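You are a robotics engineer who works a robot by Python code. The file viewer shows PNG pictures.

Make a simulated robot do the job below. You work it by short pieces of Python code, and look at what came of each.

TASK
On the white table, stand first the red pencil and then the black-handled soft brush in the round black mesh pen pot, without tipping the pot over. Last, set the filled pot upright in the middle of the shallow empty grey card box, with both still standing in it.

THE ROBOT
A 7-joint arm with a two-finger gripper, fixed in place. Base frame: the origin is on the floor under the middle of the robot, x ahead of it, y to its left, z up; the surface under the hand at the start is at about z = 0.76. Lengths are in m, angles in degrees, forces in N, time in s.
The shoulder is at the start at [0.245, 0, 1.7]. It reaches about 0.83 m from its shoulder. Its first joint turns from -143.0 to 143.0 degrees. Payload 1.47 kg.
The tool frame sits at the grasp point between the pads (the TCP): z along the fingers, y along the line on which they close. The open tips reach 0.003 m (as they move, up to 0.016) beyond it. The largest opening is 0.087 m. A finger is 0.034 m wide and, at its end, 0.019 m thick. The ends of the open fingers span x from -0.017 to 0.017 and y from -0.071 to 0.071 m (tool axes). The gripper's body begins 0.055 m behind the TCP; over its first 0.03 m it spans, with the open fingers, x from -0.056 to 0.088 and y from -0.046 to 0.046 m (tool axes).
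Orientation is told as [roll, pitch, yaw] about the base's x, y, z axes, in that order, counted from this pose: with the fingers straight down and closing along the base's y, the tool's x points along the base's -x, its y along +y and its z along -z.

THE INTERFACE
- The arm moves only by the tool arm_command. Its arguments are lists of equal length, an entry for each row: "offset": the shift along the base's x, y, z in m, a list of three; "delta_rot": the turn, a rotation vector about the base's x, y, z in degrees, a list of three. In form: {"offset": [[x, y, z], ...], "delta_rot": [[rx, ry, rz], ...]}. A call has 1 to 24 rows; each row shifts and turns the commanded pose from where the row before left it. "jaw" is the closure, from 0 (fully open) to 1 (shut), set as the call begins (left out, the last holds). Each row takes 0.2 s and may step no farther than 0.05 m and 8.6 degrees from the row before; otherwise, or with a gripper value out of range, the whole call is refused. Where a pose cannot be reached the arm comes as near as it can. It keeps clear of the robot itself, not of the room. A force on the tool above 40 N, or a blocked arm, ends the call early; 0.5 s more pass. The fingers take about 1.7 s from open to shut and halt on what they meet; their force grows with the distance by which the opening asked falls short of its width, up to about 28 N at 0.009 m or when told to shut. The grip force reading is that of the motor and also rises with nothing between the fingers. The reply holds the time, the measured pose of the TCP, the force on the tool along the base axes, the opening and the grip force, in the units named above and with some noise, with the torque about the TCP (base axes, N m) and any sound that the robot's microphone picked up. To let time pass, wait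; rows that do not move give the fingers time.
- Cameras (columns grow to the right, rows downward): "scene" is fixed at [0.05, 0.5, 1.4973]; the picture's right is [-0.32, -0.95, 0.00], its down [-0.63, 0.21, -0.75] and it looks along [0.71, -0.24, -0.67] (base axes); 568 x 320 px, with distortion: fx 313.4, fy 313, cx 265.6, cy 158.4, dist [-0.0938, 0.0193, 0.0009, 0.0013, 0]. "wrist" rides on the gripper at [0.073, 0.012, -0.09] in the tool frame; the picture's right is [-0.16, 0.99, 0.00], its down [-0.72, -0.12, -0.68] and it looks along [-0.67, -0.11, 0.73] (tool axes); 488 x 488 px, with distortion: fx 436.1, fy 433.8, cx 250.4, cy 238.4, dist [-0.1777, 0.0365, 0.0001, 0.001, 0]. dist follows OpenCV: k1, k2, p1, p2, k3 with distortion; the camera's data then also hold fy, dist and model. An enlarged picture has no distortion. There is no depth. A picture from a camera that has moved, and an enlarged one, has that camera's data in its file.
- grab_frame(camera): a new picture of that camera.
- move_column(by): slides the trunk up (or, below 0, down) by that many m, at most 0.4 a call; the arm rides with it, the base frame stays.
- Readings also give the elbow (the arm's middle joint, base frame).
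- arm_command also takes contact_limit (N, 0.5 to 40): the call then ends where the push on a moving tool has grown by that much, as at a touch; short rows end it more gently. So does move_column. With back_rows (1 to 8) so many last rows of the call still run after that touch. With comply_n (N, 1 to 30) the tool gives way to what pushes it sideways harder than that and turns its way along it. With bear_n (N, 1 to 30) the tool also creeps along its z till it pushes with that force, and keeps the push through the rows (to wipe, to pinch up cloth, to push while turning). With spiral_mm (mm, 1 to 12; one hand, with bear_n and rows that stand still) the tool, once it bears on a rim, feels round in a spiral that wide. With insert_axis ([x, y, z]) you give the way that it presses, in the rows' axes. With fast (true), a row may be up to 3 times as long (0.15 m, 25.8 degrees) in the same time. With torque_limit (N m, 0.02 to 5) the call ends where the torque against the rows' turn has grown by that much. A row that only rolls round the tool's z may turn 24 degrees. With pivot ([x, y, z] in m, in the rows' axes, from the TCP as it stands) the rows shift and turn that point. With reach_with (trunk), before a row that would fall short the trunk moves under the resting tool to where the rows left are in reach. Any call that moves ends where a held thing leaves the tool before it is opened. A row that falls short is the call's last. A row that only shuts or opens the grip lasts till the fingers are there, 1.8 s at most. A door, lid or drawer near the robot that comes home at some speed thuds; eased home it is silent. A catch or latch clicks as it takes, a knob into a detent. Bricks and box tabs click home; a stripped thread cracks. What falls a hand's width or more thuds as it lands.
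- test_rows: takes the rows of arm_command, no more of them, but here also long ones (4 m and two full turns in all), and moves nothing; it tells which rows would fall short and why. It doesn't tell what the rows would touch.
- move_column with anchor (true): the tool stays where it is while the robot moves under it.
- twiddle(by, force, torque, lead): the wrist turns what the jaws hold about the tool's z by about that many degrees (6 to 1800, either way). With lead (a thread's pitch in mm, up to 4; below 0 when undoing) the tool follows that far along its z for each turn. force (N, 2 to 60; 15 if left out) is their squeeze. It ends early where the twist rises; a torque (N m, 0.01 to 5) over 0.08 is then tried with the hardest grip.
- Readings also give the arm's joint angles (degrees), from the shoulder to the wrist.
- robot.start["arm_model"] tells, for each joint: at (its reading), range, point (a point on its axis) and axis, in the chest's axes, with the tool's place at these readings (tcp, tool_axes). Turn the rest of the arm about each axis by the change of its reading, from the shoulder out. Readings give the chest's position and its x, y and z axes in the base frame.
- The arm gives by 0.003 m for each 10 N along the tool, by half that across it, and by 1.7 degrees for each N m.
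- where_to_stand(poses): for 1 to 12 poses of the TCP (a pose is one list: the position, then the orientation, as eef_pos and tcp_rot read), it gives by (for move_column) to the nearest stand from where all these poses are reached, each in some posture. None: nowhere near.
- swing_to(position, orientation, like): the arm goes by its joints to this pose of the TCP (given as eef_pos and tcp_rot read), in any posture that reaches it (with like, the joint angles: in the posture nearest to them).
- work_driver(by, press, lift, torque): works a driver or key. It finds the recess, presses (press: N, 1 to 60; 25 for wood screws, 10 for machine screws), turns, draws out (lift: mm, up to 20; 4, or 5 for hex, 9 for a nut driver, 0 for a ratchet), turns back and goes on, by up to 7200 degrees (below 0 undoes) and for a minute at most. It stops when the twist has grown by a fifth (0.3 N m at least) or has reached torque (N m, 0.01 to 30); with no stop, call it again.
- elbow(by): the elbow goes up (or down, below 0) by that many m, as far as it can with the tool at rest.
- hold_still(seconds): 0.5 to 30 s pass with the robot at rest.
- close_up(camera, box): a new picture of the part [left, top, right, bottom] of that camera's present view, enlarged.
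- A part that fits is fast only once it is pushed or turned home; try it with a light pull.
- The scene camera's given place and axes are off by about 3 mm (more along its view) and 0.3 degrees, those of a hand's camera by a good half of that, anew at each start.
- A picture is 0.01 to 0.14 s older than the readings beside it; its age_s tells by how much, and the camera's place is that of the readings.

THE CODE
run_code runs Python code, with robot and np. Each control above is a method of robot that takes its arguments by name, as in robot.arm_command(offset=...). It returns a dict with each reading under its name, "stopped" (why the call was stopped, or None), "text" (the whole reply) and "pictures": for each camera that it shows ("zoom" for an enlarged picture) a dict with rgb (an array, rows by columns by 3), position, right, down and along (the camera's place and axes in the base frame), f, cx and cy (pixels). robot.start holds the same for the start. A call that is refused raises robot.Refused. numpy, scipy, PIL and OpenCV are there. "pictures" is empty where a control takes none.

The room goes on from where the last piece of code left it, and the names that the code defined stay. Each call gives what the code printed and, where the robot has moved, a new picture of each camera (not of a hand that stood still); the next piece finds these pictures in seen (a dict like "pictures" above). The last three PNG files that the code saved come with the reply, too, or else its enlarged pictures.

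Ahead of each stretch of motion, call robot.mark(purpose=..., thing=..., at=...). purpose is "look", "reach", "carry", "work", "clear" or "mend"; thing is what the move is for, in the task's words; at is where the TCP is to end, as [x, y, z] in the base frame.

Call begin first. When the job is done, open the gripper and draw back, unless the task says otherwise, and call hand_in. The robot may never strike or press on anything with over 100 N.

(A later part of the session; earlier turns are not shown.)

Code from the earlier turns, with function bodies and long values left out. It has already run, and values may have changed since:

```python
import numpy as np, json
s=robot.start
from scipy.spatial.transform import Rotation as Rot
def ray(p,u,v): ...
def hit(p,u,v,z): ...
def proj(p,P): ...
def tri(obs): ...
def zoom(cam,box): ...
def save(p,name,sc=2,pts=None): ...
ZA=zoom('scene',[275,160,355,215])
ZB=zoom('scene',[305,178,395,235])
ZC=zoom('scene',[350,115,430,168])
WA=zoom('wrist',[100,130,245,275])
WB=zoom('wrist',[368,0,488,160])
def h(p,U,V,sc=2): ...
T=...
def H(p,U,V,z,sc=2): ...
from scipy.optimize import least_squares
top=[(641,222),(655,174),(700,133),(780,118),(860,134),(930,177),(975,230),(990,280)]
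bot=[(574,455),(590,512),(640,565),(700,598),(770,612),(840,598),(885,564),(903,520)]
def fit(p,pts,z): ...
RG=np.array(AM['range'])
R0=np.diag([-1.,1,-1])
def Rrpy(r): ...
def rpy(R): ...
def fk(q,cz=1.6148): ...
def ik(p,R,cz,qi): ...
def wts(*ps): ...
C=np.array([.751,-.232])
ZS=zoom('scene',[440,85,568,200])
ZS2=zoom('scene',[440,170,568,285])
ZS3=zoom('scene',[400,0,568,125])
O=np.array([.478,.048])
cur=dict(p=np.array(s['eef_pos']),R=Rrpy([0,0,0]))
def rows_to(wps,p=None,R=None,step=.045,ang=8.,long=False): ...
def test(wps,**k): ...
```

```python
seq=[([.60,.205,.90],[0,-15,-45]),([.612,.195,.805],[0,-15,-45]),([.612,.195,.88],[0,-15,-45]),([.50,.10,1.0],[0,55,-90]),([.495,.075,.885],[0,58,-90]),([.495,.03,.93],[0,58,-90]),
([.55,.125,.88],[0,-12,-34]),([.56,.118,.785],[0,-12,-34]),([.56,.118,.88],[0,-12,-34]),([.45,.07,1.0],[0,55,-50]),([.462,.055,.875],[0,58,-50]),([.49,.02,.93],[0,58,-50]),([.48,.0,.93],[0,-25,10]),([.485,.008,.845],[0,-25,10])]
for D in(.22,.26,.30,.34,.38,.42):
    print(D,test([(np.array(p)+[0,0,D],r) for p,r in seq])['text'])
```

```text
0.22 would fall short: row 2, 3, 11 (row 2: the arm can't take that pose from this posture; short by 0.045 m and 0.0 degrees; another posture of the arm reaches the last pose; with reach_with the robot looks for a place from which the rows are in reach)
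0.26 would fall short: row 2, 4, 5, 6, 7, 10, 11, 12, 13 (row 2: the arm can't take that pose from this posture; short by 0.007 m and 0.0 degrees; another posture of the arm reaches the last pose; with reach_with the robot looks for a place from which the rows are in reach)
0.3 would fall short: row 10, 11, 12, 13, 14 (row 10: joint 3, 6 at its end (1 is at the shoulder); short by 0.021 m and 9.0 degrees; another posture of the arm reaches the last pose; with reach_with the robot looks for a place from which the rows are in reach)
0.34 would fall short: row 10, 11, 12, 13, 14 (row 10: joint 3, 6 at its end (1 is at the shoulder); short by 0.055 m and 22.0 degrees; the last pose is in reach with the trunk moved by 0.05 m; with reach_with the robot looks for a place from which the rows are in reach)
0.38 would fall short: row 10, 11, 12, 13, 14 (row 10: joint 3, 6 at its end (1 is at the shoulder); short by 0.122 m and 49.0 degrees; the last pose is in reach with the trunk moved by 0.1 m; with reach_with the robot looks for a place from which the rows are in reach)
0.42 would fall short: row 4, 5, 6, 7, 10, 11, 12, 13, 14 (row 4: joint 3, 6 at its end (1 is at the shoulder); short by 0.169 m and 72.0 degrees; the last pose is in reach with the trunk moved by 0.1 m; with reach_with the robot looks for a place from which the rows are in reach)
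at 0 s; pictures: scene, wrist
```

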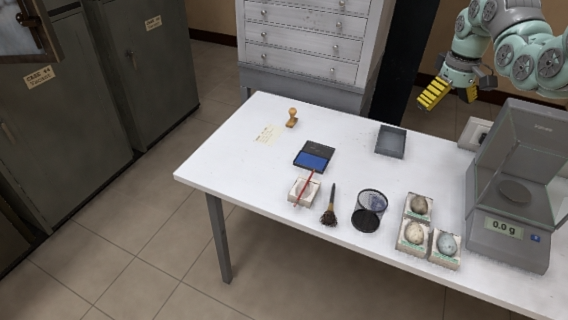

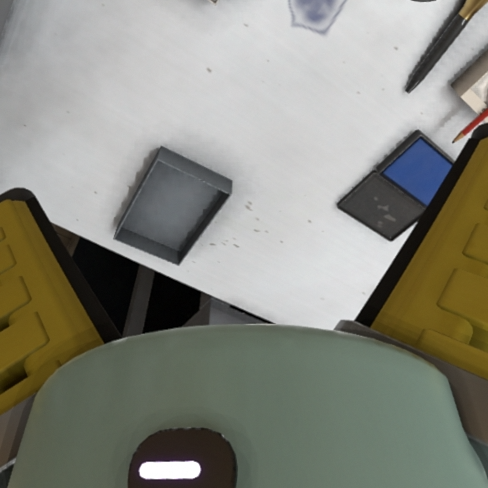

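```python
import re
def short(t): return 'ok' if t.startswith('every') else re.search(r'short: ([^(]*)\(',t).group(1)+re.search(r'short by ([^;)]*)',t).group(1)
for D in(.28,.30,.33):
  for yaw in(-50,-60,-70,-80,-95,-110,-125):
    a=np.array([np.cos(np.radians(yaw)),np.sin(np.radians(yaw))])
    out=[]
    for ps in(50,58):
        g=O-.02*a
        sq=[([.55,.125,.88],[0,-12,-34]),([.56,.118,.785],[0,-12,-34]),([.56,.118,.86],[0,-12,-34]),([*(g-.02*a),.985],[0,ps,yaw]),([*g,.87],[0,ps,yaw]),([*(g+.04*a),.91],[0,ps,yaw]),([.56,.118,.9],[0,-12,-34])]
        out.append(short(test([(np.array(p)+[0,0,D],r) for p,r in sq])['text']))
    print(D,yaw,out)
```

```text
0.28 -50 ['row 6 0.01 m and 0.0 degrees', 'row 4, 6, 7 0.006 m and 3.0 degrees']
0.28 -60 ['ok', 'row 6 0.023 m and 0.0 degrees']
0.28 -70 ['ok', 'ok']
0.28 -80 ['ok', 'ok']
0.28 -95 ['ok', 'ok']
0.28 -110 ['ok', 'ok']
0.28 -125 ['row 4 0.006 m and 4.0 degrees', 'ok']
0.3 -50 ['row 6 0.019 m and 0.0 degrees', 'row 4, 5, 6, 7 0.018 m and 8.0 degrees']
0.3 -60 ['ok', 'row 6 0.023 m and 0.0 degrees']
0.3 -70 ['ok', 'ok']
0.3 -80 ['ok', 'ok']
0.3 -95 ['ok', 'ok']
0.3 -110 ['ok', 'ok']
0.3 -125 ['row 4 0.021 m and 13.0 degrees', 'ok']
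0.33 -50 ['row 4, 6, 7 0.018 m and 7.0 degrees', 'row 4, 5, 6, 7 0.036 m and 16.0 degrees']
0.33 -60 ['ok', 'row 6 0.023 m and 0.0 degrees']
0.33 -70 ['ok', 'ok']
0.33 -80 ['ok', 'ok']
0.33 -95 ['ok', 'ok']
0.33 -110 ['row 4 0.005 m and 2.0 degrees', 'ok']
0.33 -125 ['row 4, 5 0.038 m and 27.0 degrees', 'row 4 0.028 m and 21.0 degrees']
at 0 s; pictures: scene, wrist
```

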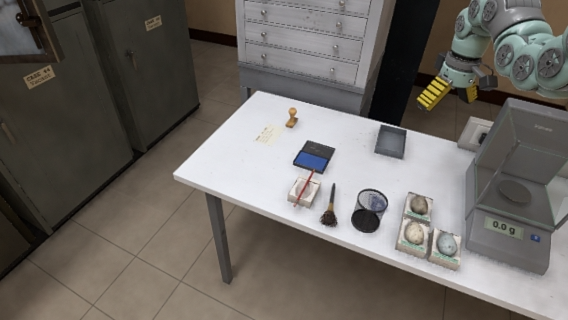

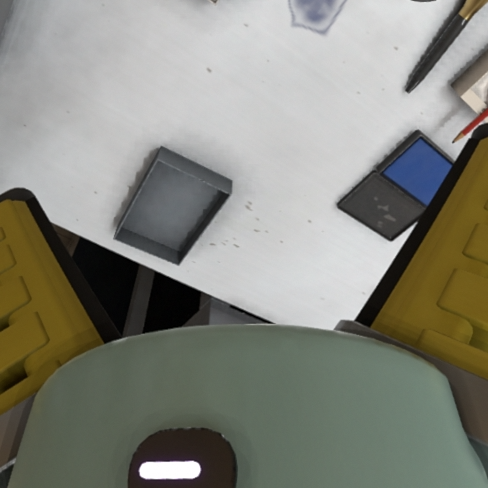

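```python
from scipy.interpolate import PchipInterpolator, CubicSpline
from scipy.spatial.transform import RotationSpline, Slerp
def path(wps,n=None,step=.04,ang=7.,p=None,R=None,ease=True,smooth=True):
    p=cur['p'] if p is None else np.array(p,float);R=cur['R'] if R is None else R
    Ps=np.array([p]+[w[0] for w in wps],float);Rs=Rot.from_matrix(np.array([R]+[w[1] if np.ndim(w[1])==2 else Rrpy(w[1]) for w in wps]))
    L=np.maximum(np.linalg.norm(np.diff(Ps,axis=0),axis=1)/step,np.degrees((Rs[1:]*Rs[:-1].inv()).magnitude())/ang)
    t=np.r_[0,np.cumsum(np.maximum(L,1e-6))]
    fp=PchipInterpolator(t,Ps) if smooth and len(t)>2 else (lambda x:np.array([np.interp(x,t,Ps[:,i]) for i in range(3)]).T)
    fr=Slerp(t,Rs)
    if n is None: n=int(np.ceil(t[-1]))+(2 if ease and t[-1]>2 else 0)
    n=max(n,1);w=np.ones(n)
    if ease and n>=5: w[0]=w[-1]=.35;w[1]=w[-2]=.75
    u=np.clip(np.r_[0,np.cumsum(w)]/w.sum()*t[-1],0,t[-1])
    Q=fp(u);RR=fr(u)
    return np.diff(Q,axis=0).tolist(),(RR[1:]*RR[:-1].inv()).as_rotvec(degrees=True).tolist()
def show(r):
    print({k:r.get(k) for k in('stopped','time_s','eef_pos','tcp_rot','ft_force','moment','finger_gap','grip_force','joint angles','elbow','chest position')})
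    for l in r['text'].split('\n'):
        if l.split(':')[0] not in('time_s','eef_pos','tcp_rot','ft_force','moment','finger_gap','grip_force','joint angles','elbow','chest position','chest axes','trunk travel left (down, up)'): print('  >',l)
def sync(r): cur['p']=np.array(r['eef_pos']);cur['R']=Rrpy(r['tcp_rot'])
def go(wps,n=None,step=.04,ang=7.,ease=True,smooth=True,hold=0,**k):
    o,d=path(wps,n,step,ang,ease=ease,smooth=smooth)
    o+=[[0,0,0]]*hold;d+=[[0,0,0]]*hold
    t=robot.test_rows(offset=o,delta_rot=d)['text']
    if not t.startswith('every') and 'reach_with' not in k: raise RuntimeError(t)
    r=robot.arm_command(offset=o,delta_rot=d,**k);show(r)
    if r['stopped']: sync(r)
    else: cur['p']=np.array(wps[-1][0],float);cur['R']=wps[-1][1] if np.ndim(wps[-1][1])==2 else Rrpy(wps[-1][1])
    return r
robot.mark(purpose='reach',thing='red pencil',at=[.577,.227,.797])
r=go([([.567,.237,1.1244],[0,-20,-45])],jaw=.65)
W1=r['pictures'].get('wrist')
print(r['pictures'].keys())
```

```text
{'stopped': None, 'time_s': 2.7, 'eef_pos': [0.5678, 0.2368, 1.125], 'tcp_rot': [-0.3, -20.0, -44.8], 'ft_force': [0.3, -0.5, 0.1], 'moment': [0.02, -0.02, 0.0], 'finger_gap': 0.0324, 'grip_force': 4.6, 'joint angles': [-20.6, 12.3, -17.7, 10.5, -47.7, -28.7, 92.6], 'elbow': [0.4012, 0.1849, 1.3671], 'chest position': [-0.0005, 0.0014, 1.6148]}
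  > joints allow a turn about the tool's z of: [80.0, -290.0]
dict_keys([])
at 3 s; pictures: scene, wrist
```

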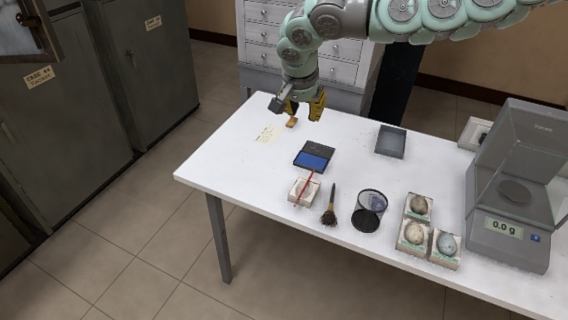

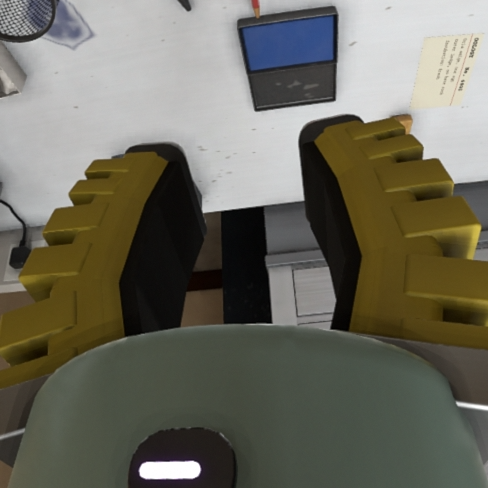

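```python
W1=seen['wrist'];S1=seen['scene'];r1=r
G1=zoom('scene',[262,72,342,128]);save(G1,'a.png')
G2=zoom('wrist',[100,90,400,350]);save(G2,'b.png')
def tool(X,r): return Rrpy(r['tcp_rot']).T@(np.array(X)-np.array(r['eef_pos']))
def world(x,r): return np.array(r['eef_pos'])+np.array(x)@Rrpy(r['tcp_rot']).T
pts=world([[sx*.017,sy*.0162,z] for sx in(-1,1) for sy in(-1,1) for z in(0,.014)],r)
save(G1,'a.png',pts=pts);save(G2,'b.png',pts=pts)
G3=zoom('wrist',[0,0,280,90]);save(G3,'c.png')
print(proj(G2,pts)*2)
```

```text
5.58 times; it has an f, cx and cy of its own
1.56 times; it has an f, cx and cy of its own
1.54 times; it has an f, cx and cy of its own
[[330.9981 628.6789]
 [342.6394 529.7196]
 [673.5592 590.2295]
 [659.557  491.656 ]
 [228.0228 330.0792]
 [251.0607 238.0113]
 [643.6649 272.948 ]
 [629.542  183.258 ]]
at 3 s; pictures: a.png, b.png, c.png
```

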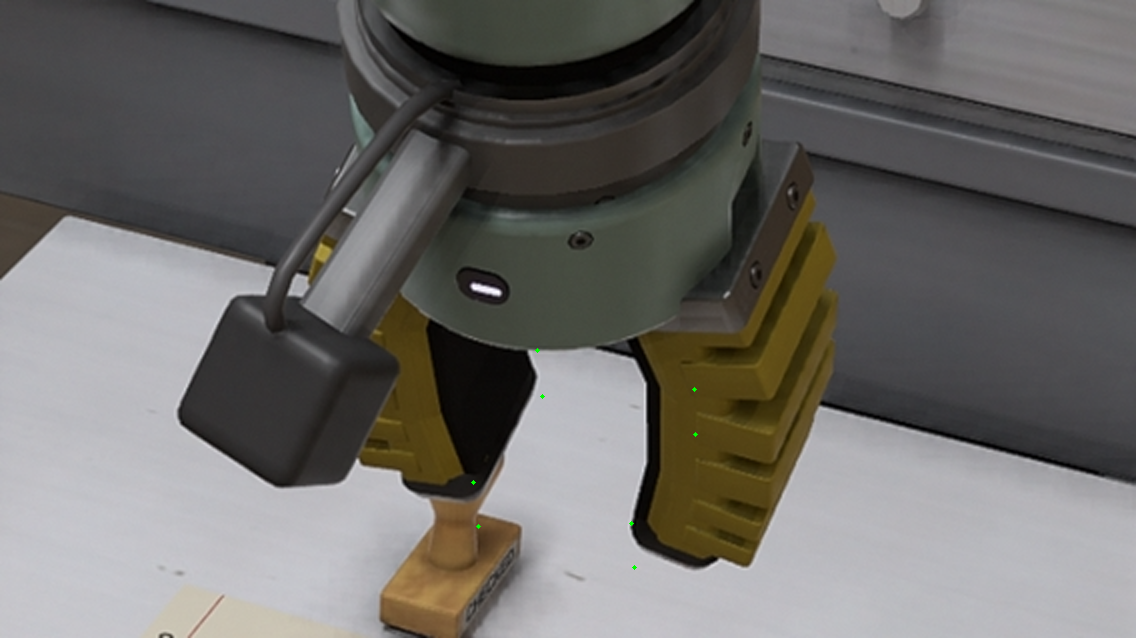

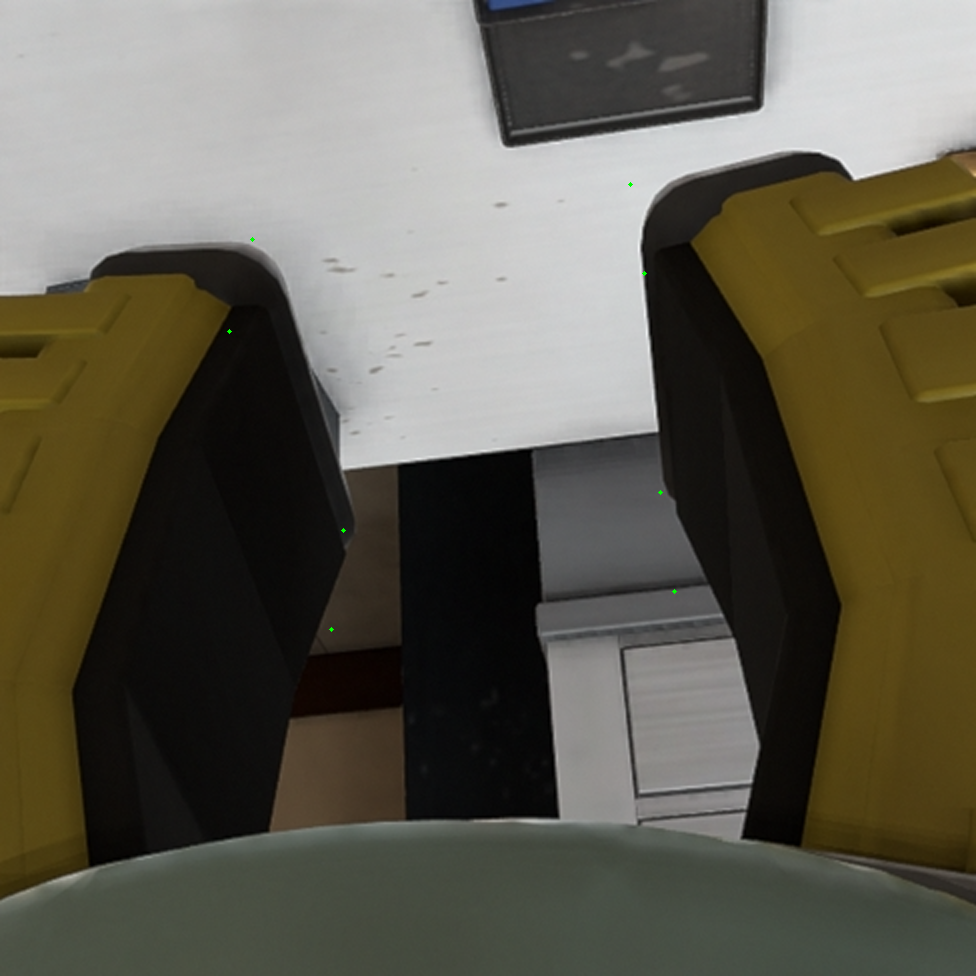

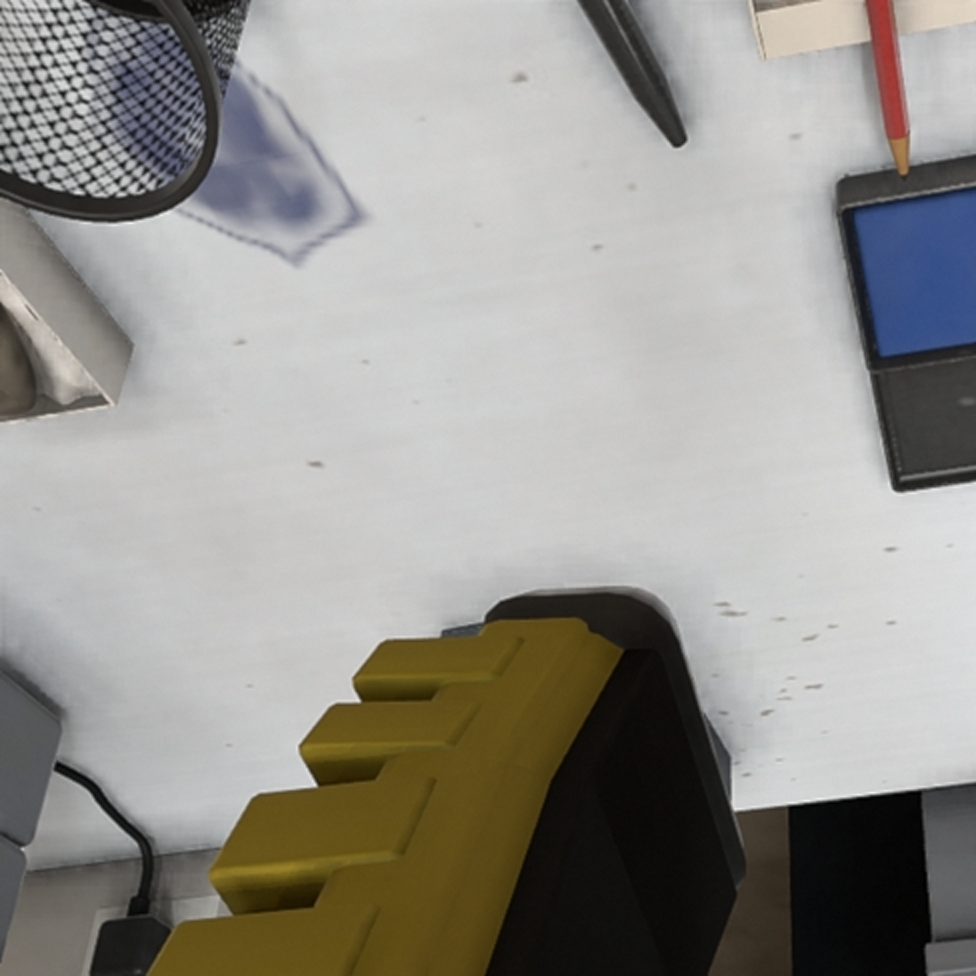

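```python
def toolhit(p,U,V,r,val,ax=0,sc=2):
    o,d=ray(*h(p,U,V,sc));R=Rrpy(r['tcp_rot']);o=R.T@(o-np.array(r['eef_pos']));d=R.T@d
    return o+d*(val-o[ax])/d[ax]
for n,pts_,x in(('R yel',[(692,243),(763,357),(839,603),(803,843)],.016),('R near',[(655,255),(722,425),(785,615),(745,835)],.013),('R far',[(677,510),(735,645),(760,745)],-.013),
  ('R tip',[(645,225),(680,178),(795,152),(850,175)],.016),('R out',[(830,172),(976,160)],.016),
  ('L yel',[(230,305),(160,437),(73,690),(90,865)],.016),('L near',[(268,310),(207,460),(127,700)],.013),('L far',[(345,550),(297,680),(270,830)],-.013),('L tip',[(280,275),(240,243),(130,247),(92,275)],.016),('L tipfar',[(354,525)],-.016)):
    print(n,[toolhit(G2,U,V,r1,x).round(4).tolist() for U,V in pts_])
print('scene')
for n,pts_,x in(('R',[(631,525),(645,470),(647,385),(630,340)],.015),('Rtip',[(640,548),(700,568),(750,565),(770,463),(768,398)],.016),('Lfar',[(536,378),(528,352)],-.015),('L',[(482,490),(462,478),(440,418),(428,325),(405,485)],.016)):
    print(n,[toolhit(G1,U,V,r1,x).round(4).tolist() for U,V in pts_])
for n,o in dict(tip=[h(G3,904,179),h(WB,582,870),h(ZA,563,97)],tipw=[h(G3,904,179),h(WB,582,870)],wood=[h(G3,898,137),h(WB,647,815)],bend=[h(G3,680,142),h(WB,335,598)],sp1=[h(G3,519,77),h(WB,285,348)],sp2=[h(G3,597,247),h(WB,66,610)],sp3=[h(G3,796,136),h(WB,412,713)],cb=[h(G3,765,60),h(WB,645,610)]).items(): print(n,tri(o))
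```

```text
R yel [[0.016, 0.0203, 0.005], [0.016, 0.0234, -0.0111], [0.016, 0.0241, -0.0353], [0.016, 0.0195, -0.0509]]
R near [[0.013, 0.0175, 0.009], [0.013, 0.0201, -0.0143], [0.013, 0.0215, -0.0329], [0.013, 0.017, -0.048]]
R far [[-0.013, 0.0174, 0.0066], [-0.013, 0.0205, -0.0112], [-0.013, 0.021, -0.0219]]
R tip [[0.016, 0.0169, 0.0088], [0.016, 0.0204, 0.0156], [0.016, 0.0302, 0.0172], [0.016, 0.0338, 0.0121]]
R out [[0.016, 0.0324, 0.013], [0.016, 0.0436, 0.0116]]
L yel [[0.016, -0.0172, 0.0054], [0.016, -0.02, -0.0114], [0.016, -0.0209, -0.0355], [0.016, -0.017, -0.0482]]
L near [[0.013, -0.0152, 0.0088], [0.013, -0.0175, -0.0109], [0.013, -0.0189, -0.034]]
L far [[-0.013, -0.0145, 0.0065], [-0.013, -0.0175, -0.0097], [-0.013, -0.018, -0.0255]]
L tip [[0.016, -0.0134, 0.009], [0.016, -0.0177, 0.0154], [0.016, -0.0281, 0.0175], [0.016, -0.0307, 0.0135]]
L tipfar [[-0.016, -0.0148, 0.0134]]
scene
R [[0.015, -0.0153, 0.0035], [0.015, -0.0189, -0.0148], [0.015, -0.0202, -0.0399], [0.015, -0.0174, -0.0513]]
Rtip [[0.016, -0.0173, 0.0087], [0.016, -0.0294, 0.01], [0.016, -0.0395, 0.0048], [0.016, -0.0436, -0.0277], [0.016, -0.0434, -0.0459]]
Lfar [[-0.015, 0.0161, 0.0061], [-0.015, 0.0173, -0.0014]]
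L [[0.016, 0.0149, 0.0033], [0.016, 0.0189, 0.0011], [0.016, 0.0219, -0.0161], [0.016, 0.0218, -0.043], [0.016, 0.0316, 0.0083]]
tip (array([0.6908, 0.1135, 0.7965]), [0.0019, 0.0024, 0.0036])
tipw (array([0.691 , 0.1137, 0.7927]), [0.0003, 0.0003])
wood (array([0.6799, 0.1243, 0.7938]), [0.001, 0.001])
bend (array([0.6371, 0.0664, 0.7622]), [0.0002, 0.0002])
sp1 (array([0.5868, 0.0537, 0.7574]), [0.0002, 0.0002])
sp2 (array([0.6335, 0.0125, 0.7572]), [0.0004, 0.0004])
sp3 (array([0.6689, 0.0869, 0.7569]), [0.0004, 0.0004])
cb (array([0.6367, 0.1181, 0.7886]), [0.0006, 0.0006])
at 3 s; pictures: none, as the robot has not moved
```

```python
r=robot.move_column(by=-.29);show(r);cur['p']=cur['p']+[0,0,-.29];r2=r
```

```text
{'stopped': None, 'time_s': 7.4, 'eef_pos': [0.568, 0.2377, 0.8354], 'tcp_rot': [-0.3, -19.9, -44.6], 'ft_force': [-0.5, 0.8, 0.0], 'moment': [0.01, 0.04, 0.01], 'finger_gap': 0.0324, 'grip_force': 4.6, 'joint angles': [-21.3, 12.4, -17.1, 10.4, -46.7, -28.6, 92.7], 'elbow': [0.4038, 0.1834, 1.0768], 'chest position': [-0.0004, 0.0004, 1.3282]}
at 7 s; pictures: scene, wrist
```

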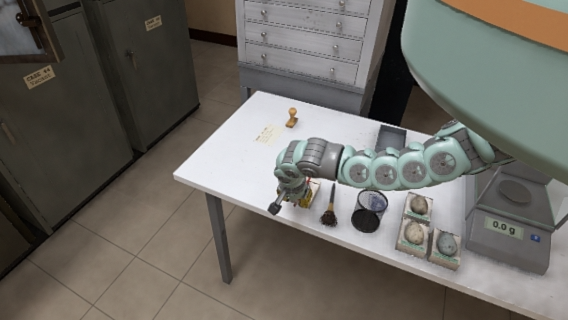

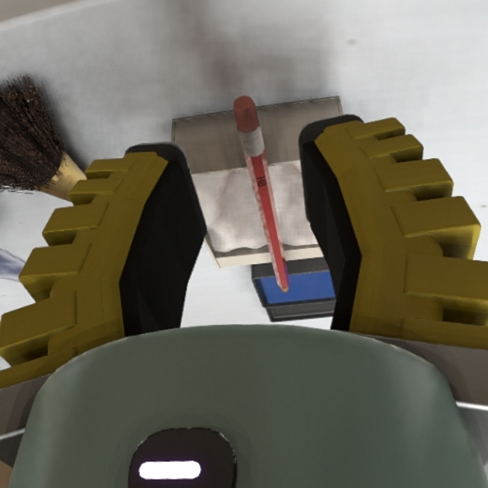

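```python
W2=seen['wrist'];S2=seen['scene']
K1=zoom('wrist',[150,80,370,300]);save(K1,'a.png')
K2=zoom('wrist',[0,20,200,220]);save(K2,'b.png')
K3=zoom('scene',[368,0,568,200]);save(K3,'c.png')
```

```text
2.14 times; it has an f, cx and cy of its own
2.10 times; it has an f, cx and cy of its own
1.45 times; it has an f, cx and cy of its own
at 7 s; pictures: a.png, b.png, c.png
```

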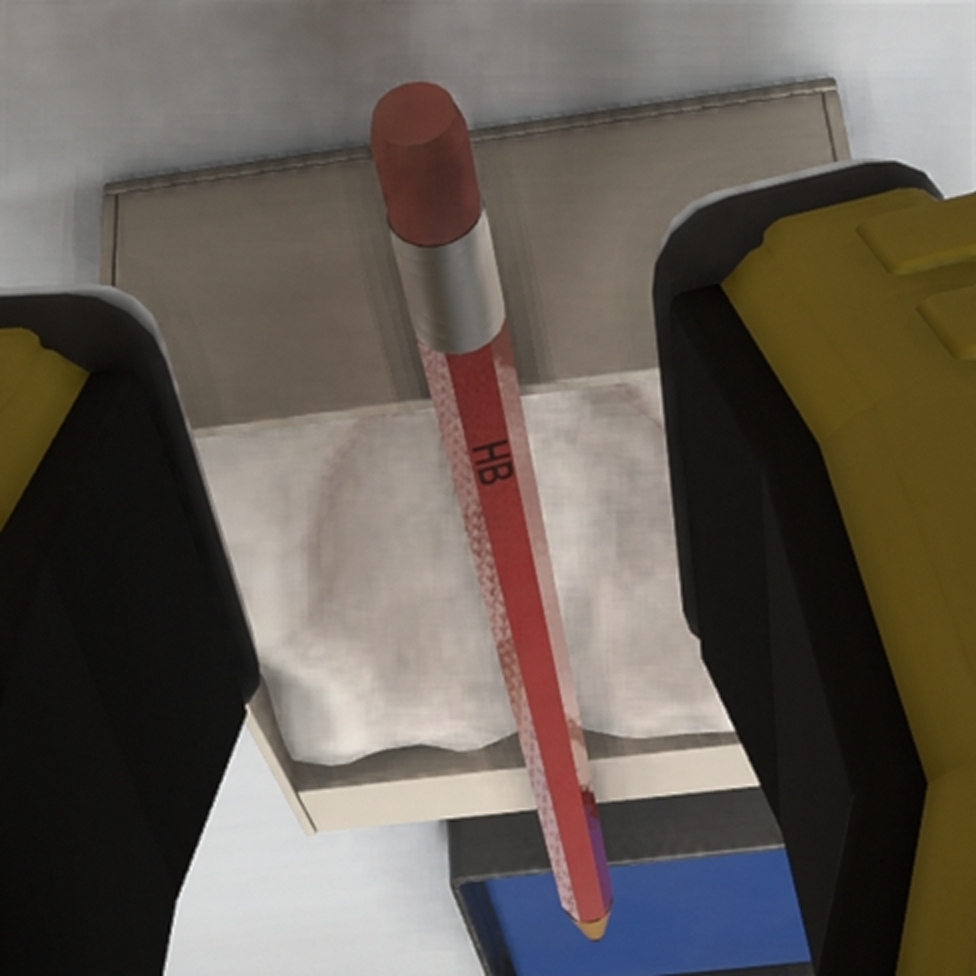

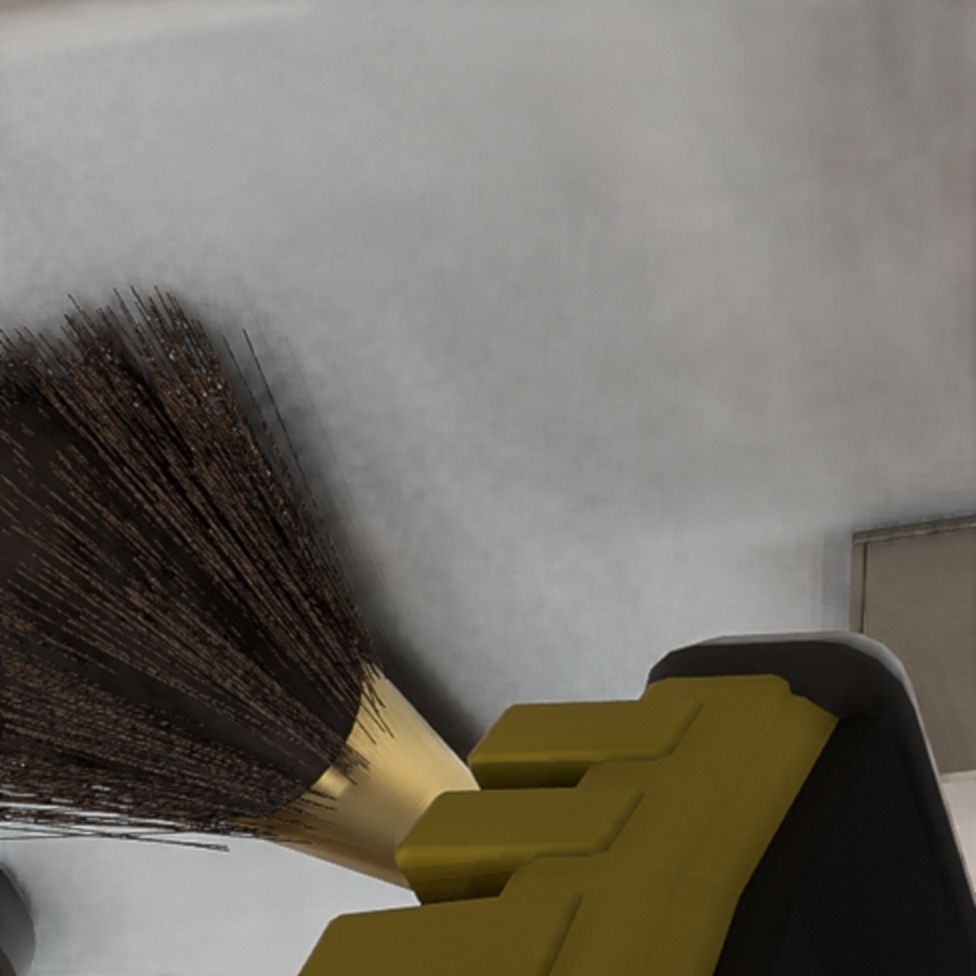

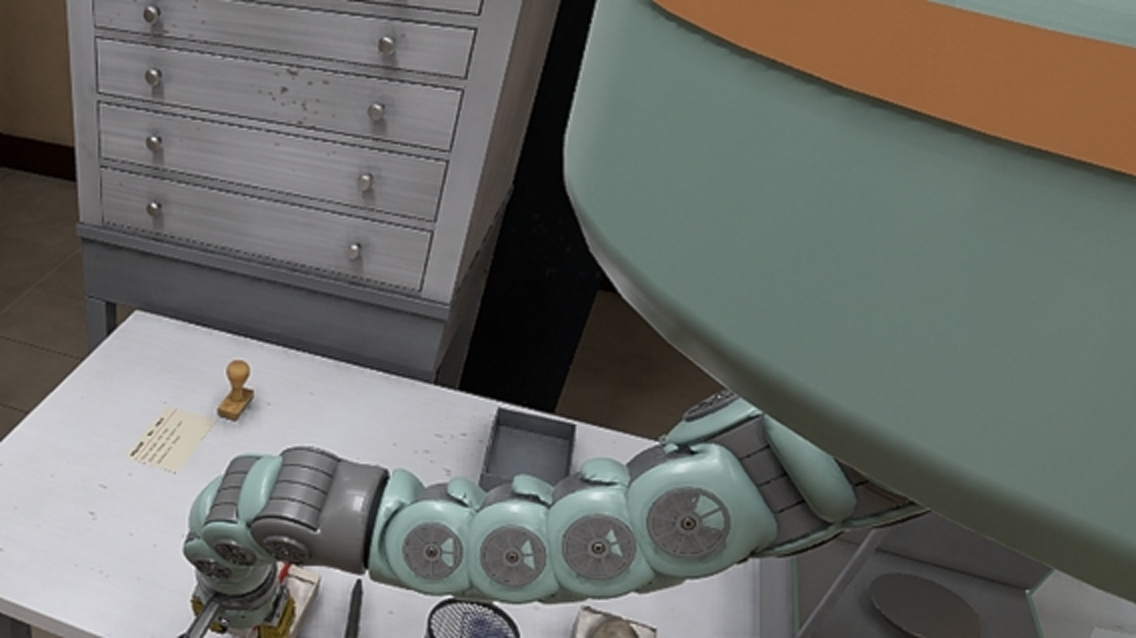

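```python
print('wood',tri([h(K1,585,905),h(WB,647,815),h(G3,898,137)]))
print('cFR',tri([h(K1,312,833),h(WB,645,610),h(G3,765,60)]))
print('cNRb',tri([h(K1,105,185),h(ZA,505,562)]),H(K1,105,185,.7585))
print('cNLb',tri([h(K1,835,79),h(ZA,248,469)]),H(K1,835,79,.7585))
print('er',tri([h(K1,417,113),h(ZA,326,532)]))
for z in(.792,.794,.796):
    print(z,'er',H(K1,417,113,z),'f0',H(K1,437,212,z),'f1',H(K1,462,325,z),'wood',H(K1,585,905,z),'wall',H(K1,200,432,z-.004),H(K1,655,370,z-.004))
for z in(1.28,1.32,1.36): print(z,[H(K3,U,V,z).round(3).tolist() for U,V in((568,170),(640,310),(760,410),(930,505),(1130,600))])
```

```text
wood (array([0.6798, 0.1243, 0.7943]), [0.0003, 0.0011, 0.0009])
cFR (array([0.6363, 0.1181, 0.7897]), [0.0005, 0.0008, 0.0007])
cNRb (array([0.5709, 0.1836, 0.7611]), [0.0025, 0.0025]) [0.5697 0.1834 0.7585]
cNLb (array([0.6322, 0.229 , 0.7484]), [0.0018, 0.0018]) [0.6213 0.2351 0.7585]
er (array([0.5698, 0.2363, 0.7955]), [0.0021, 0.0021])
0.792 er [0.5696 0.2351 0.792 ] f0 [0.577  0.2275 0.792 ] f1 [0.587  0.2176 0.792 ] wood [0.6844 0.1194 0.792 ] wall [0.5787 0.1875 0.788 ] [0.609  0.2184 0.788 ]
0.794 er [0.5683 0.2367 0.794 ] f0 [0.5756 0.2292 0.794 ] f1 [0.5854 0.2195 0.794 ] wood [0.6809 0.1232 0.794 ] wall [0.5774 0.1899 0.79  ] [0.607  0.2202 0.79  ]
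0.796 er [0.5671 0.2382 0.796 ] f0 [0.5742 0.231  0.796 ] f1 [0.5838 0.2214 0.796 ] wood [0.6774 0.1271 0.796 ] wall [0.576  0.1923 0.792 ] [0.6051 0.2221 0.792 ]
1.28 [[0.496, 0.082, 1.28], [0.341, 0.16, 1.28], [0.259, 0.17, 1.28], [0.193, 0.158, 1.28], [0.138, 0.139, 1.28]]
1.32 [[0.414, 0.159, 1.32], [0.288, 0.222, 1.32], [0.22, 0.231, 1.32], [0.167, 0.221, 1.32], [0.122, 0.206, 1.32]]
1.36 [[0.332, 0.236, 1.36], [0.234, 0.285, 1.36], [0.182, 0.291, 1.36], [0.14, 0.284, 1.36], [0.105, 0.272, 1.36]]
at 7 s; pictures: none, as the robot has not moved
```

```python
sync(r2)
Rg=Rrpy([0,-10,-45.2]);G=np.array([.5788,.2261,.7942])
Tg=G-.002*Rg[:,2]-.001*Rg[:,1]
r=go([(Tg,Rg)],n=5)
r=robot.arm_command(offset=[[0,0,0]],delta_rot=[[0,0,0]],jaw=1);show(r);r3=r
K=zoom('wrist',[130,60,390,320]);save(K,'a.png')
```

```text
{'stopped': None, 'time_s': 8.8, 'eef_pos': [0.5781, 0.2248, 0.797], 'tcp_rot': [0.2, -10.3, -45.6], 'ft_force': [0.7, 0.8, -0.2], 'moment': [0.02, -0.03, 0.01], 'finger_gap': 0.0324, 'grip_force': 4.8, 'joint angles': [-13.1, 14.5, -15.5, 5.7, -34.0, -24.0, 92.0], 'elbow': [0.4401, 0.1554, 1.0801], 'chest position': [-0.0004, 0.0004, 1.3282]}
  > joints allow a turn about the tool's z of: [80.0, -280.0]
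{'stopped': None, 'time_s': 9.9, 'eef_pos': [0.5786, 0.2246, 0.7972], 'tcp_rot': [0.3, -10.3, -45.6], 'ft_force': [1.1, -0.2, 0.1], 'moment': [-0.04, -0.02, -0.01], 'finger_gap': 0.004, 'grip_force': 26.8, 'joint angles': [-13.1, 14.5, -15.5, 5.7, -34.0, -24.0, 92.0], 'elbow': [0.4412, 0.1551, 1.0809], 'chest position': [-0.0004, 0.0004, 1.3283]}
  > mean force: [0.16, -0.08, 0.01]
  > joints allow a turn about the tool's z of: [80.0, -280.0]
1.79 times; it has an f, cx and cy of its own
at 10 s; pictures: scene, wrist, a.png
```

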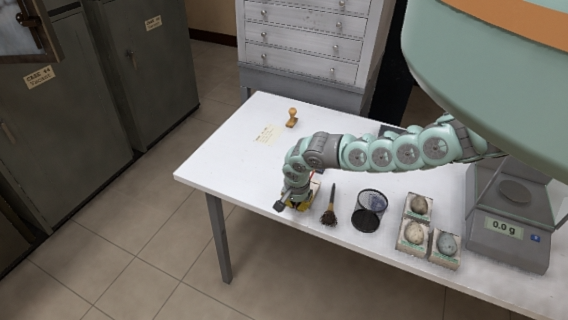

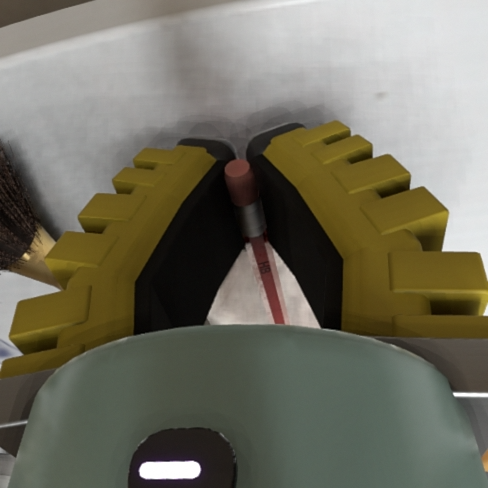

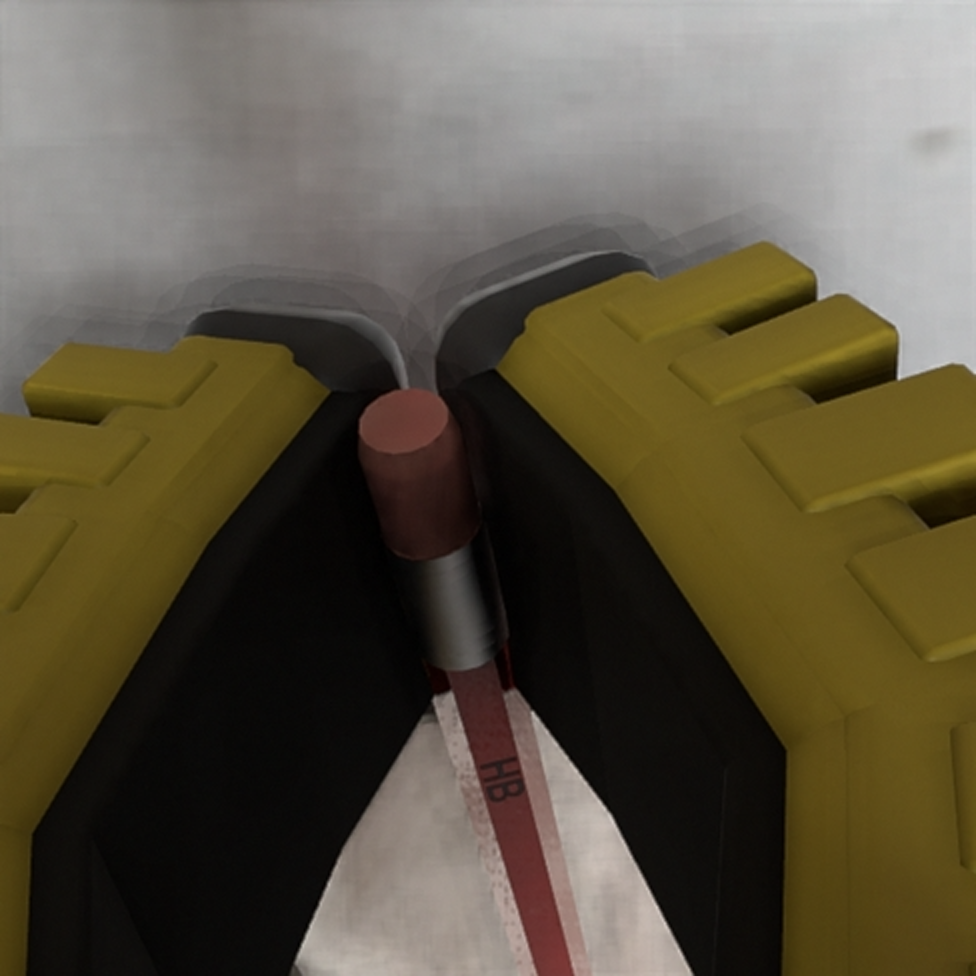

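```python
obs=[[h(G3,898,137),h(WB,647,815),h(K1,585,905),h(ZA,544,130)],[h(G3,680,142),h(WB,335,598),h(ZA,788,266)],[h(G3,519,77),h(WB,285,348),h(ZA,913,397)],[h(G3,597,247),h(WB,66,610),h(ZA,960,244)],
[h(G3,796,136),h(WB,412,713),h(ZA,667,220)],[h(G3,765,60),h(WB,645,610),h(K1,312,833),h(ZA,635,248)],[h(K1,105,185),h(ZA,505,562)],[h(K1,417,113),h(ZA,326,532)],[h(G3,632,186),h(WB,201,588),h(ZA,873,268)],
[h(G2,421,343),h(WA,918,778),h(ZC,210,231)],[h(G2,375,370),h(WA,765,770),h(ZC,312,227)]]+[T[k] for k in('gb_FL','gb_FR','gb_NR','gb_NL','gb_NLb','gb_NRb','sp8','br_fer')]
isS=lambda p:abs(p['position'][1]-.5)<.02 and abs(p['position'][2]-1.4973)<.02
CX=np.zeros(6)
def adj(p,x=None):
    x=CX if x is None else x
    if not isS(p) or p.get('adj'): return p
    q=dict(p);Rm=Rot.from_rotvec(x[3:]).as_matrix();q['position']=np.array(p['position'])+x[:3];q['adj']=True
    for k in('right','down','along'): q[k]=Rm@p[k]
    return q
def res(x):
    e=[]
    for o in obs:
        oo=[(adj(p,x),u,v) for p,u,v in o];X,_=tri(oo)
        for p,u,v in oo:
            a,d=ray(p,u,v);e+=list(np.cross(d,X-a)/.001)
    return np.r_[e,x[:3]/.003,x[3:]/np.radians(.3)]
CX=least_squares(res,np.zeros(6),x_scale=.003).x;print(CX[:3],np.degrees(CX[3:]))
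for o in obs: print(tri([(adj(p),u,v) for p,u,v in o]))
ZBa=adj(ZB)
print('bot',fit(ZBa,bot,.758))
g3=[(178,0),(205,50),(220,115),(208,175),(165,212),(110,222),(50,214),(5,196)]
for z in(.845,.85,.855,.86): print(z,fit(ZBa,top,z)[0],fit(G3,g3,z)[0],fit(WB,[(297,2),(360,38),(445,54),(530,38),(610,2)],z)[0])
```

```text
[-0.0015  0.0003 -0.0009] [-0.015   0.234   0.1105]
(array([0.6799, 0.1244, 0.7944]), [0.0008, 0.0012, 0.0002, 0.0004])
(array([0.637 , 0.0663, 0.7627]), [0.0003, 0.0004, 0.0004])
(array([0.5868, 0.0537, 0.7574]), [0.0002, 0.0002, 0.0001])
(array([0.6335, 0.0125, 0.7575]), [0.0003, 0.0005, 0.0002])
(array([0.6689, 0.0869, 0.7571]), [0.0004, 0.0005, 0.0002])
(array([0.6362, 0.1179, 0.7895]), [0.0009, 0.0005, 0.0008, 0.0008])
(array([0.5697, 0.1834, 0.7584]), [0.0, 0.0])
(array([0.5681, 0.2367, 0.7936]), [0.0004, 0.0004])
(array([0.6331, 0.0403, 0.7572]), [0.0001, 0.0004, 0.0003])
(array([ 0.8448, -0.1639,  0.757 ]), [0.0001, 0.0002, 0.0003])
(array([ 0.8368, -0.1972,  0.7571]), [0.0005, 0.0002, 0.0003])
(array([ 0.8424, -0.2455,  0.787 ]), [0.0002, 0.0002])
(array([ 0.7773, -0.3208,  0.7873]), [0.0002, 0.0002])
(array([ 0.6662, -0.2238,  0.7863]), [0.0001, 0.0001])
(array([ 0.7299, -0.1479,  0.7881]), [0.0, 0.0])
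(array([ 0.7299, -0.1479,  0.7583]), [0.0001, 0.0001])
(array([ 0.6652, -0.2234,  0.7578]), [0.0001, 0.0001])
(array([ 0.7173, -0.2835,  0.7566]), [0.0001, 0.0001])
(array([0.5555, 0.1197, 0.7722]), [0.0007, 0.0007])
bot (array([0.4751, 0.0477, 0.0423]), np.float64(0.00036197991170145577))
0.845 [0.4801 0.0441 0.0417] [0.4711 0.044  0.044 ] [0.4747 0.0546 0.0419]
0.85 [0.4768 0.0476 0.0414] [0.4717 0.048  0.0434] [0.4739 0.0529 0.0413]
0.855 [0.4735 0.0511 0.041 ] [0.4722 0.052  0.0427] [0.4731 0.0511 0.0407]
0.86 [0.4702 0.0546 0.0407] [0.4727 0.056  0.0421] [0.4723 0.0494 0.0402]
at 10 s; pictures: none, as the robot has not moved
```

```python
O=np.array([.474,.049]);ZT=.7575
tipT=tool([.691,.1132,.7944],r3);endT=tool([.5682,.2368,.7942],r3);print(tipT,endT)
def held(tipT,endT,tip,phi,az,side=0):
    """tool pose so that the held rod has its low end at tip and leans phi toward azimuth az"""
    u=endT-tipT;u/=np.linalg.norm(u)
    f,a=np.radians([phi,az]);U=np.array([np.sin(f)*np.cos(a),np.sin(f)*np.sin(a),np.cos(f)]);Y=np.array([np.sin(a),-np.cos(a),0])
    Y=Rot.from_rotvec(U*np.radians(side)).apply(Y)
    y=np.array([0,1.,0]);y=y-u*(u@y);y/=np.linalg.norm(y)
    R=np.c_[U,Y,np.cross(U,Y)]@np.c_[u,y,np.cross(u,y)].T
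    return np.array(tip)-R@tipT,R
def dirv(az): return np.array([np.cos(np.radians(az)),np.sin(np.radians(az))])
sync(r3)
for az in(90,80,70):
  for ph in(22,28):
    A=held(tipT,endT,[*(O+.008*dirv(az)),.872],ph,az);B=held(tipT,endT,[*(O-.024*dirv(az)),.763],30,az)
    C_=(B[0]-.04*B[1][:,2],B[1])
    print(az,ph,A[0],rpy(A[1]),B[0],short(test([(cur['p']+[0,0,.05],cur['R']),A,B,C_])['text']))
```

```text
[-0.1552  0.0022  0.0311] [0.0163 0.0011 0.0001]
90 22 [0.4728 0.1135 1.0198] [ -0.6269  57.7618 -90.6654] [0.4728 0.1015 0.9015] ok
90 28 [0.4728 0.1287 1.0131] [ -0.5145  51.7622 -90.5735] [0.4728 0.1015 0.9015] ok
80 22 [0.484  0.1127 1.0198] [  -0.6269   57.7618 -100.6654] [0.4819 0.1009 0.9015] ok
80 28 [0.4866 0.1277 1.0131] [  -0.5145   51.7622 -100.5735] [0.4819 0.1009 0.9015] ok
70 22 [0.4949 0.11   1.0198] [  -0.6269   57.7618 -110.6654] [0.4908 0.0988 0.9015] ok
70 28 [0.5001 0.1243 1.0131] [  -0.5145   51.7622 -110.5735] [0.4908 0.0988 0.9015] ok
at 10 s; pictures: scene, wrist
```

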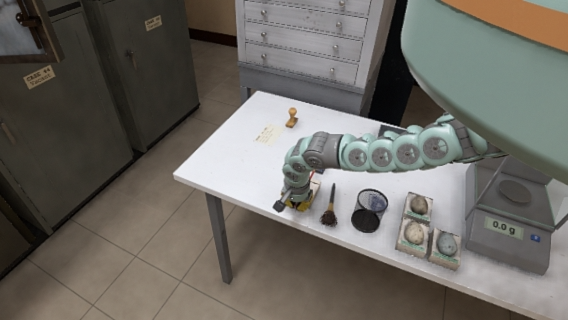

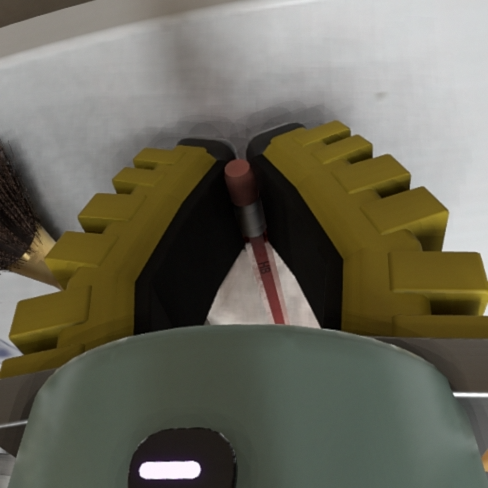

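```python
def chain(q,cz,l2=.047,l=.047):
    q=np.radians(q);R=np.eye(3);p=np.array([.245,0,cz+.085]);pts=[p.copy()]
    def rot(ax,a):
        nonlocal R;v=np.zeros(3);v[abs(ax)-1]=np.sign(ax)*a;R=R@Rot.from_rotvec(v).as_matrix()
    def adv(d):
        nonlocal p;p=p+R@[0,0,-d];pts.append(p.copy())
    rot(-3,q[0]);adv(.179-2*l2)
    for i in range(3): rot(-2,q[1]);adv(l2 if i<2 else l)
    for i in range(2): rot(-1,q[2]);adv(l)
    for i in range(4): rot(-2,q[3]);adv(l)
    rot(-3,q[4]);adv(l)
    for i in range(3): rot(-2,q[5]);adv(l if i<2 else .06)
    rot(-3,q[6]);adv(.1224)
    return p,R@R0,np.array(pts)
for rr in(s,r1,r2,r3):
    for l2 in(.047,.055):
        p,R,pts=chain(rr['joint angles'],rr['chest position'][2],l2);print(l2,p-rr['eef_pos'],rpy(R)-rr['tcp_rot'],pts[9]-rr['elbow'])
```

```text
0.047 [-0.0004  0.0004 -0.0018] [-0.0215  0.1345  0.0768] [ 0.0027  0.0016 -0.0001]
0.055 [-0.0008  0.0005 -0.0018] [-0.0215  0.1345  0.0768] [ 0.0024  0.0017 -0.0001]
0.047 [ 0.0003 -0.0001 -0.0007] [ 0.0996  0.0402 -0.05  ] [ 0.0005 -0.0011  0.0002]
0.055 [0.0051 0.0017 0.0002] [ 0.0996  0.0402 -0.05  ] [0.0052 0.0007 0.0011]
0.047 [ 0.0003 -0.0019 -0.0001] [-0.0897 -0.0371 -0.105 ] [-0.0011 -0.0001  0.0027]
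0.055 [ 0.005  -0.      0.0009] [-0.0897 -0.0371 -0.105 ] [0.0036 0.0018 0.0036]
0.047 [-0.001  -0.0004  0.0002] [-0.0849 -0.0603 -0.0388] [ 0.0007  0.0013 -0.0019]
0.055 [0.0047 0.001  0.0015] [-0.0849 -0.0603 -0.0388] [ 0.0064  0.0027 -0.0007]
at 10 s; pictures: none, as the robot has not moved
```

```python
ea=np.array([1,-1,0])/2**.5;eb=np.array([-1,-1,0])/2**.5
def dscale(X):
    d=np.atleast_2d(X)-[.365,-.21,0];a=d@ea;b=d@eb;z=d[:,2]
    return np.sqrt(np.maximum(0,np.maximum(-a-.005,a-.24))**2+np.maximum(0,np.maximum(-b-.012,b-.2))**2+np.maximum(0,z-1.09)**2)
WQ=np.array([1,3,2,4,1,3,1.])
def ik2(p,R,cz,qi,mid=0.,q3=None):
    def f(q):
        a,b,_=chain(q,cz)
        return np.r_[(a-p)*1000,Rot.from_matrix(b@R.T).as_rotvec()*200,(q-qi)*WQ*1e-2,mid*(q-RG.mean(1))/(RG[:,1]-RG[:,0]),0 if q3 is None else (q[2]-q3)]
    r=least_squares(f,np.clip(qi,RG[:,0]+.01,RG[:,1]-.01),bounds=(RG[:,0],RG[:,1]));return r.x,np.linalg.norm(r.fun[:6])
def sim(o,d,rr,mid=0.,cz=None,every=3):
    p=np.array(rr['eef_pos']);R=Rrpy(rr['tcp_rot']);q=np.array(rr['joint angles']);cz=cz or rr['chest position'][2]
    for i,(a,b) in enumerate(zip(o,d)):
        p=p+a;R=Rot.from_rotvec(b,degrees=True).as_matrix()@R;q,e=ik2(p,R,cz,q,mid);pts=chain(q,cz)[2]
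        if i%every==0 or i==len(o)-1: print(i,q.round(0),round(e,1),'elbow',pts[9].round(3),'scale',dscale(pts).min().round(3),'minz',pts[:13,2].min().round(3))
    return q
az=80
A=held(tipT,endT,[*(O+.008*dirv(az)),.874],25,az)
R1=Slerp([0,1],Rot.from_matrix([cur['R'],A[1]]))
def viaT(f,tip): R=R1(f).as_matrix();return (np.array(tip)-R@tipT,R)
wp=[(cur['p']+[0,0,.035],cur['R']),viaT(.3,[.63,.10,.86]),viaT(.75,[.52,.068,.888]),A]
o,d=path(wp);print(len(o),robot.test_rows(offset=o,delta_rot=d)['text'])
p=cur['p'].copy();R=cur['R']
for a,b in zip(o,d): p=p+a;R=Rot.from_rotvec(b,degrees=True).as_matrix()@R;print(p.round(3),(p+R@tipT).round(3))
for mid in(0,1): q=sim(o,d,r3,mid)
for q3 in(-35,-25,-15,0,15,30):
    qq,e=ik2(*A,1.328,q,0,q3);pts=chain(qq,1.328)[2];print(qq.round(),round(e,1),pts[9],dscale(pts).min())
```

```text
15 every row is in reach
[0.579 0.225 0.812] [0.691 0.113 0.809]
[0.578 0.225 0.838] [0.689 0.112 0.832]
[0.574 0.225 0.863] [0.677 0.106 0.844]
[0.565 0.226 0.885] [0.659 0.102 0.852]
[0.556 0.226 0.904] [0.639 0.1   0.857]
[0.547 0.226 0.924] [0.62  0.099 0.863]
[0.537 0.22  0.945] [0.6   0.095 0.871]
[0.527 0.209 0.966] [0.579 0.088 0.879]
[0.517 0.196 0.985] [0.558 0.08  0.886]
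[0.508 0.182 1.   ] [0.538 0.073 0.89 ]
[0.501 0.168 1.009] [0.52  0.068 0.888]
[0.495 0.155 1.014] [0.504 0.065 0.884]
[0.49  0.139 1.017] [0.49  0.061 0.879]
[0.487 0.126 1.019] [0.48  0.058 0.876]
[0.485 0.12  1.019] [0.475 0.057 0.874]
0 [ -9.  13. -18.   7. -38. -26.  89.] 0.0 elbow [0.436 0.156 1.082] scale 0.244 minz 1.033
3 [  2.   7. -30.  16. -53. -31.  74.] 0.0 elbow [0.4   0.159 1.109] scale 0.239 minz 1.105
6 [ -5.   5. -36.  26. -56. -36.  65.] 0.0 elbow [0.373 0.161 1.139] scale 0.246 minz 1.131
9 [-25.   3. -36.  37. -55. -39.  62.] 34.1 elbow [0.332 0.155 1.148] scale 0.252 minz 1.131
12 [ -8.  -2. -36.  37. -25. -39.  69.] 75.1 elbow [0.326 0.117 1.111] scale 0.243 minz 1.111
14 [ 26.  -1.   5.  35.  82. -39. 129.] 0.0 elbow [ 0.326 -0.064  1.046] scale 0.122 minz 1.037
0 [-14.  13. -16.   9. -35. -26.  88.] 0.0 elbow [0.432 0.158 1.077] scale 0.248 minz 1.033
3 [-15.   9. -19.  20. -34. -35.  76.] 0.0 elbow [0.402 0.154 1.087] scale 0.247 minz 1.085
6 [-12.   5. -28.  28. -43. -39.  70.] 0.0 elbow [0.375 0.154 1.117] scale 0.248 minz 1.107
9 [-25.   3. -36.  37. -55. -39.  62.] 34.1 elbow [0.332 0.155 1.148] scale 0.252 minz 1.131
12 [ -8.  -2. -36.  37. -25. -39.  69.] 75.1 elbow [0.326 0.117 1.111] scale 0.243 minz 1.111
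14 [ 26.  -1.   5.  35.  82. -39. 129.] 0.0 elbow [ 0.326 -0.064  1.046] scale 0.122 minz 1.037
[ 26.  -2.   4.  35.  78. -39. 126.] 8.2 [ 0.3216 -0.0535  1.0414] 0.12636438603460368
[ 26.  -2.   4.  35.  79. -39. 127.] 6.1 [ 0.3227 -0.0562  1.0424] 0.12504013197841554
[ 26.  -2.   5.  35.  80. -39. 128.] 4.0 [ 0.3239 -0.0588  1.0434] 0.12383964783163387
[ 26.  -1.   5.  35.  81. -39. 128.] 1.1 [ 0.3255 -0.0625  1.0449] 0.12224008124178014
[ 23.  -1.  15.  35.  94. -34. 131.] 0.0 [ 0.323  -0.0964  1.06  ] 0.10578668800453679
[ 18.   0.  30.  34. 112. -26. 129.] 0.0 [ 0.3236 -0.1344  1.1007] 0.07938321538741186
at 10 s; pictures: scene, wrist
```

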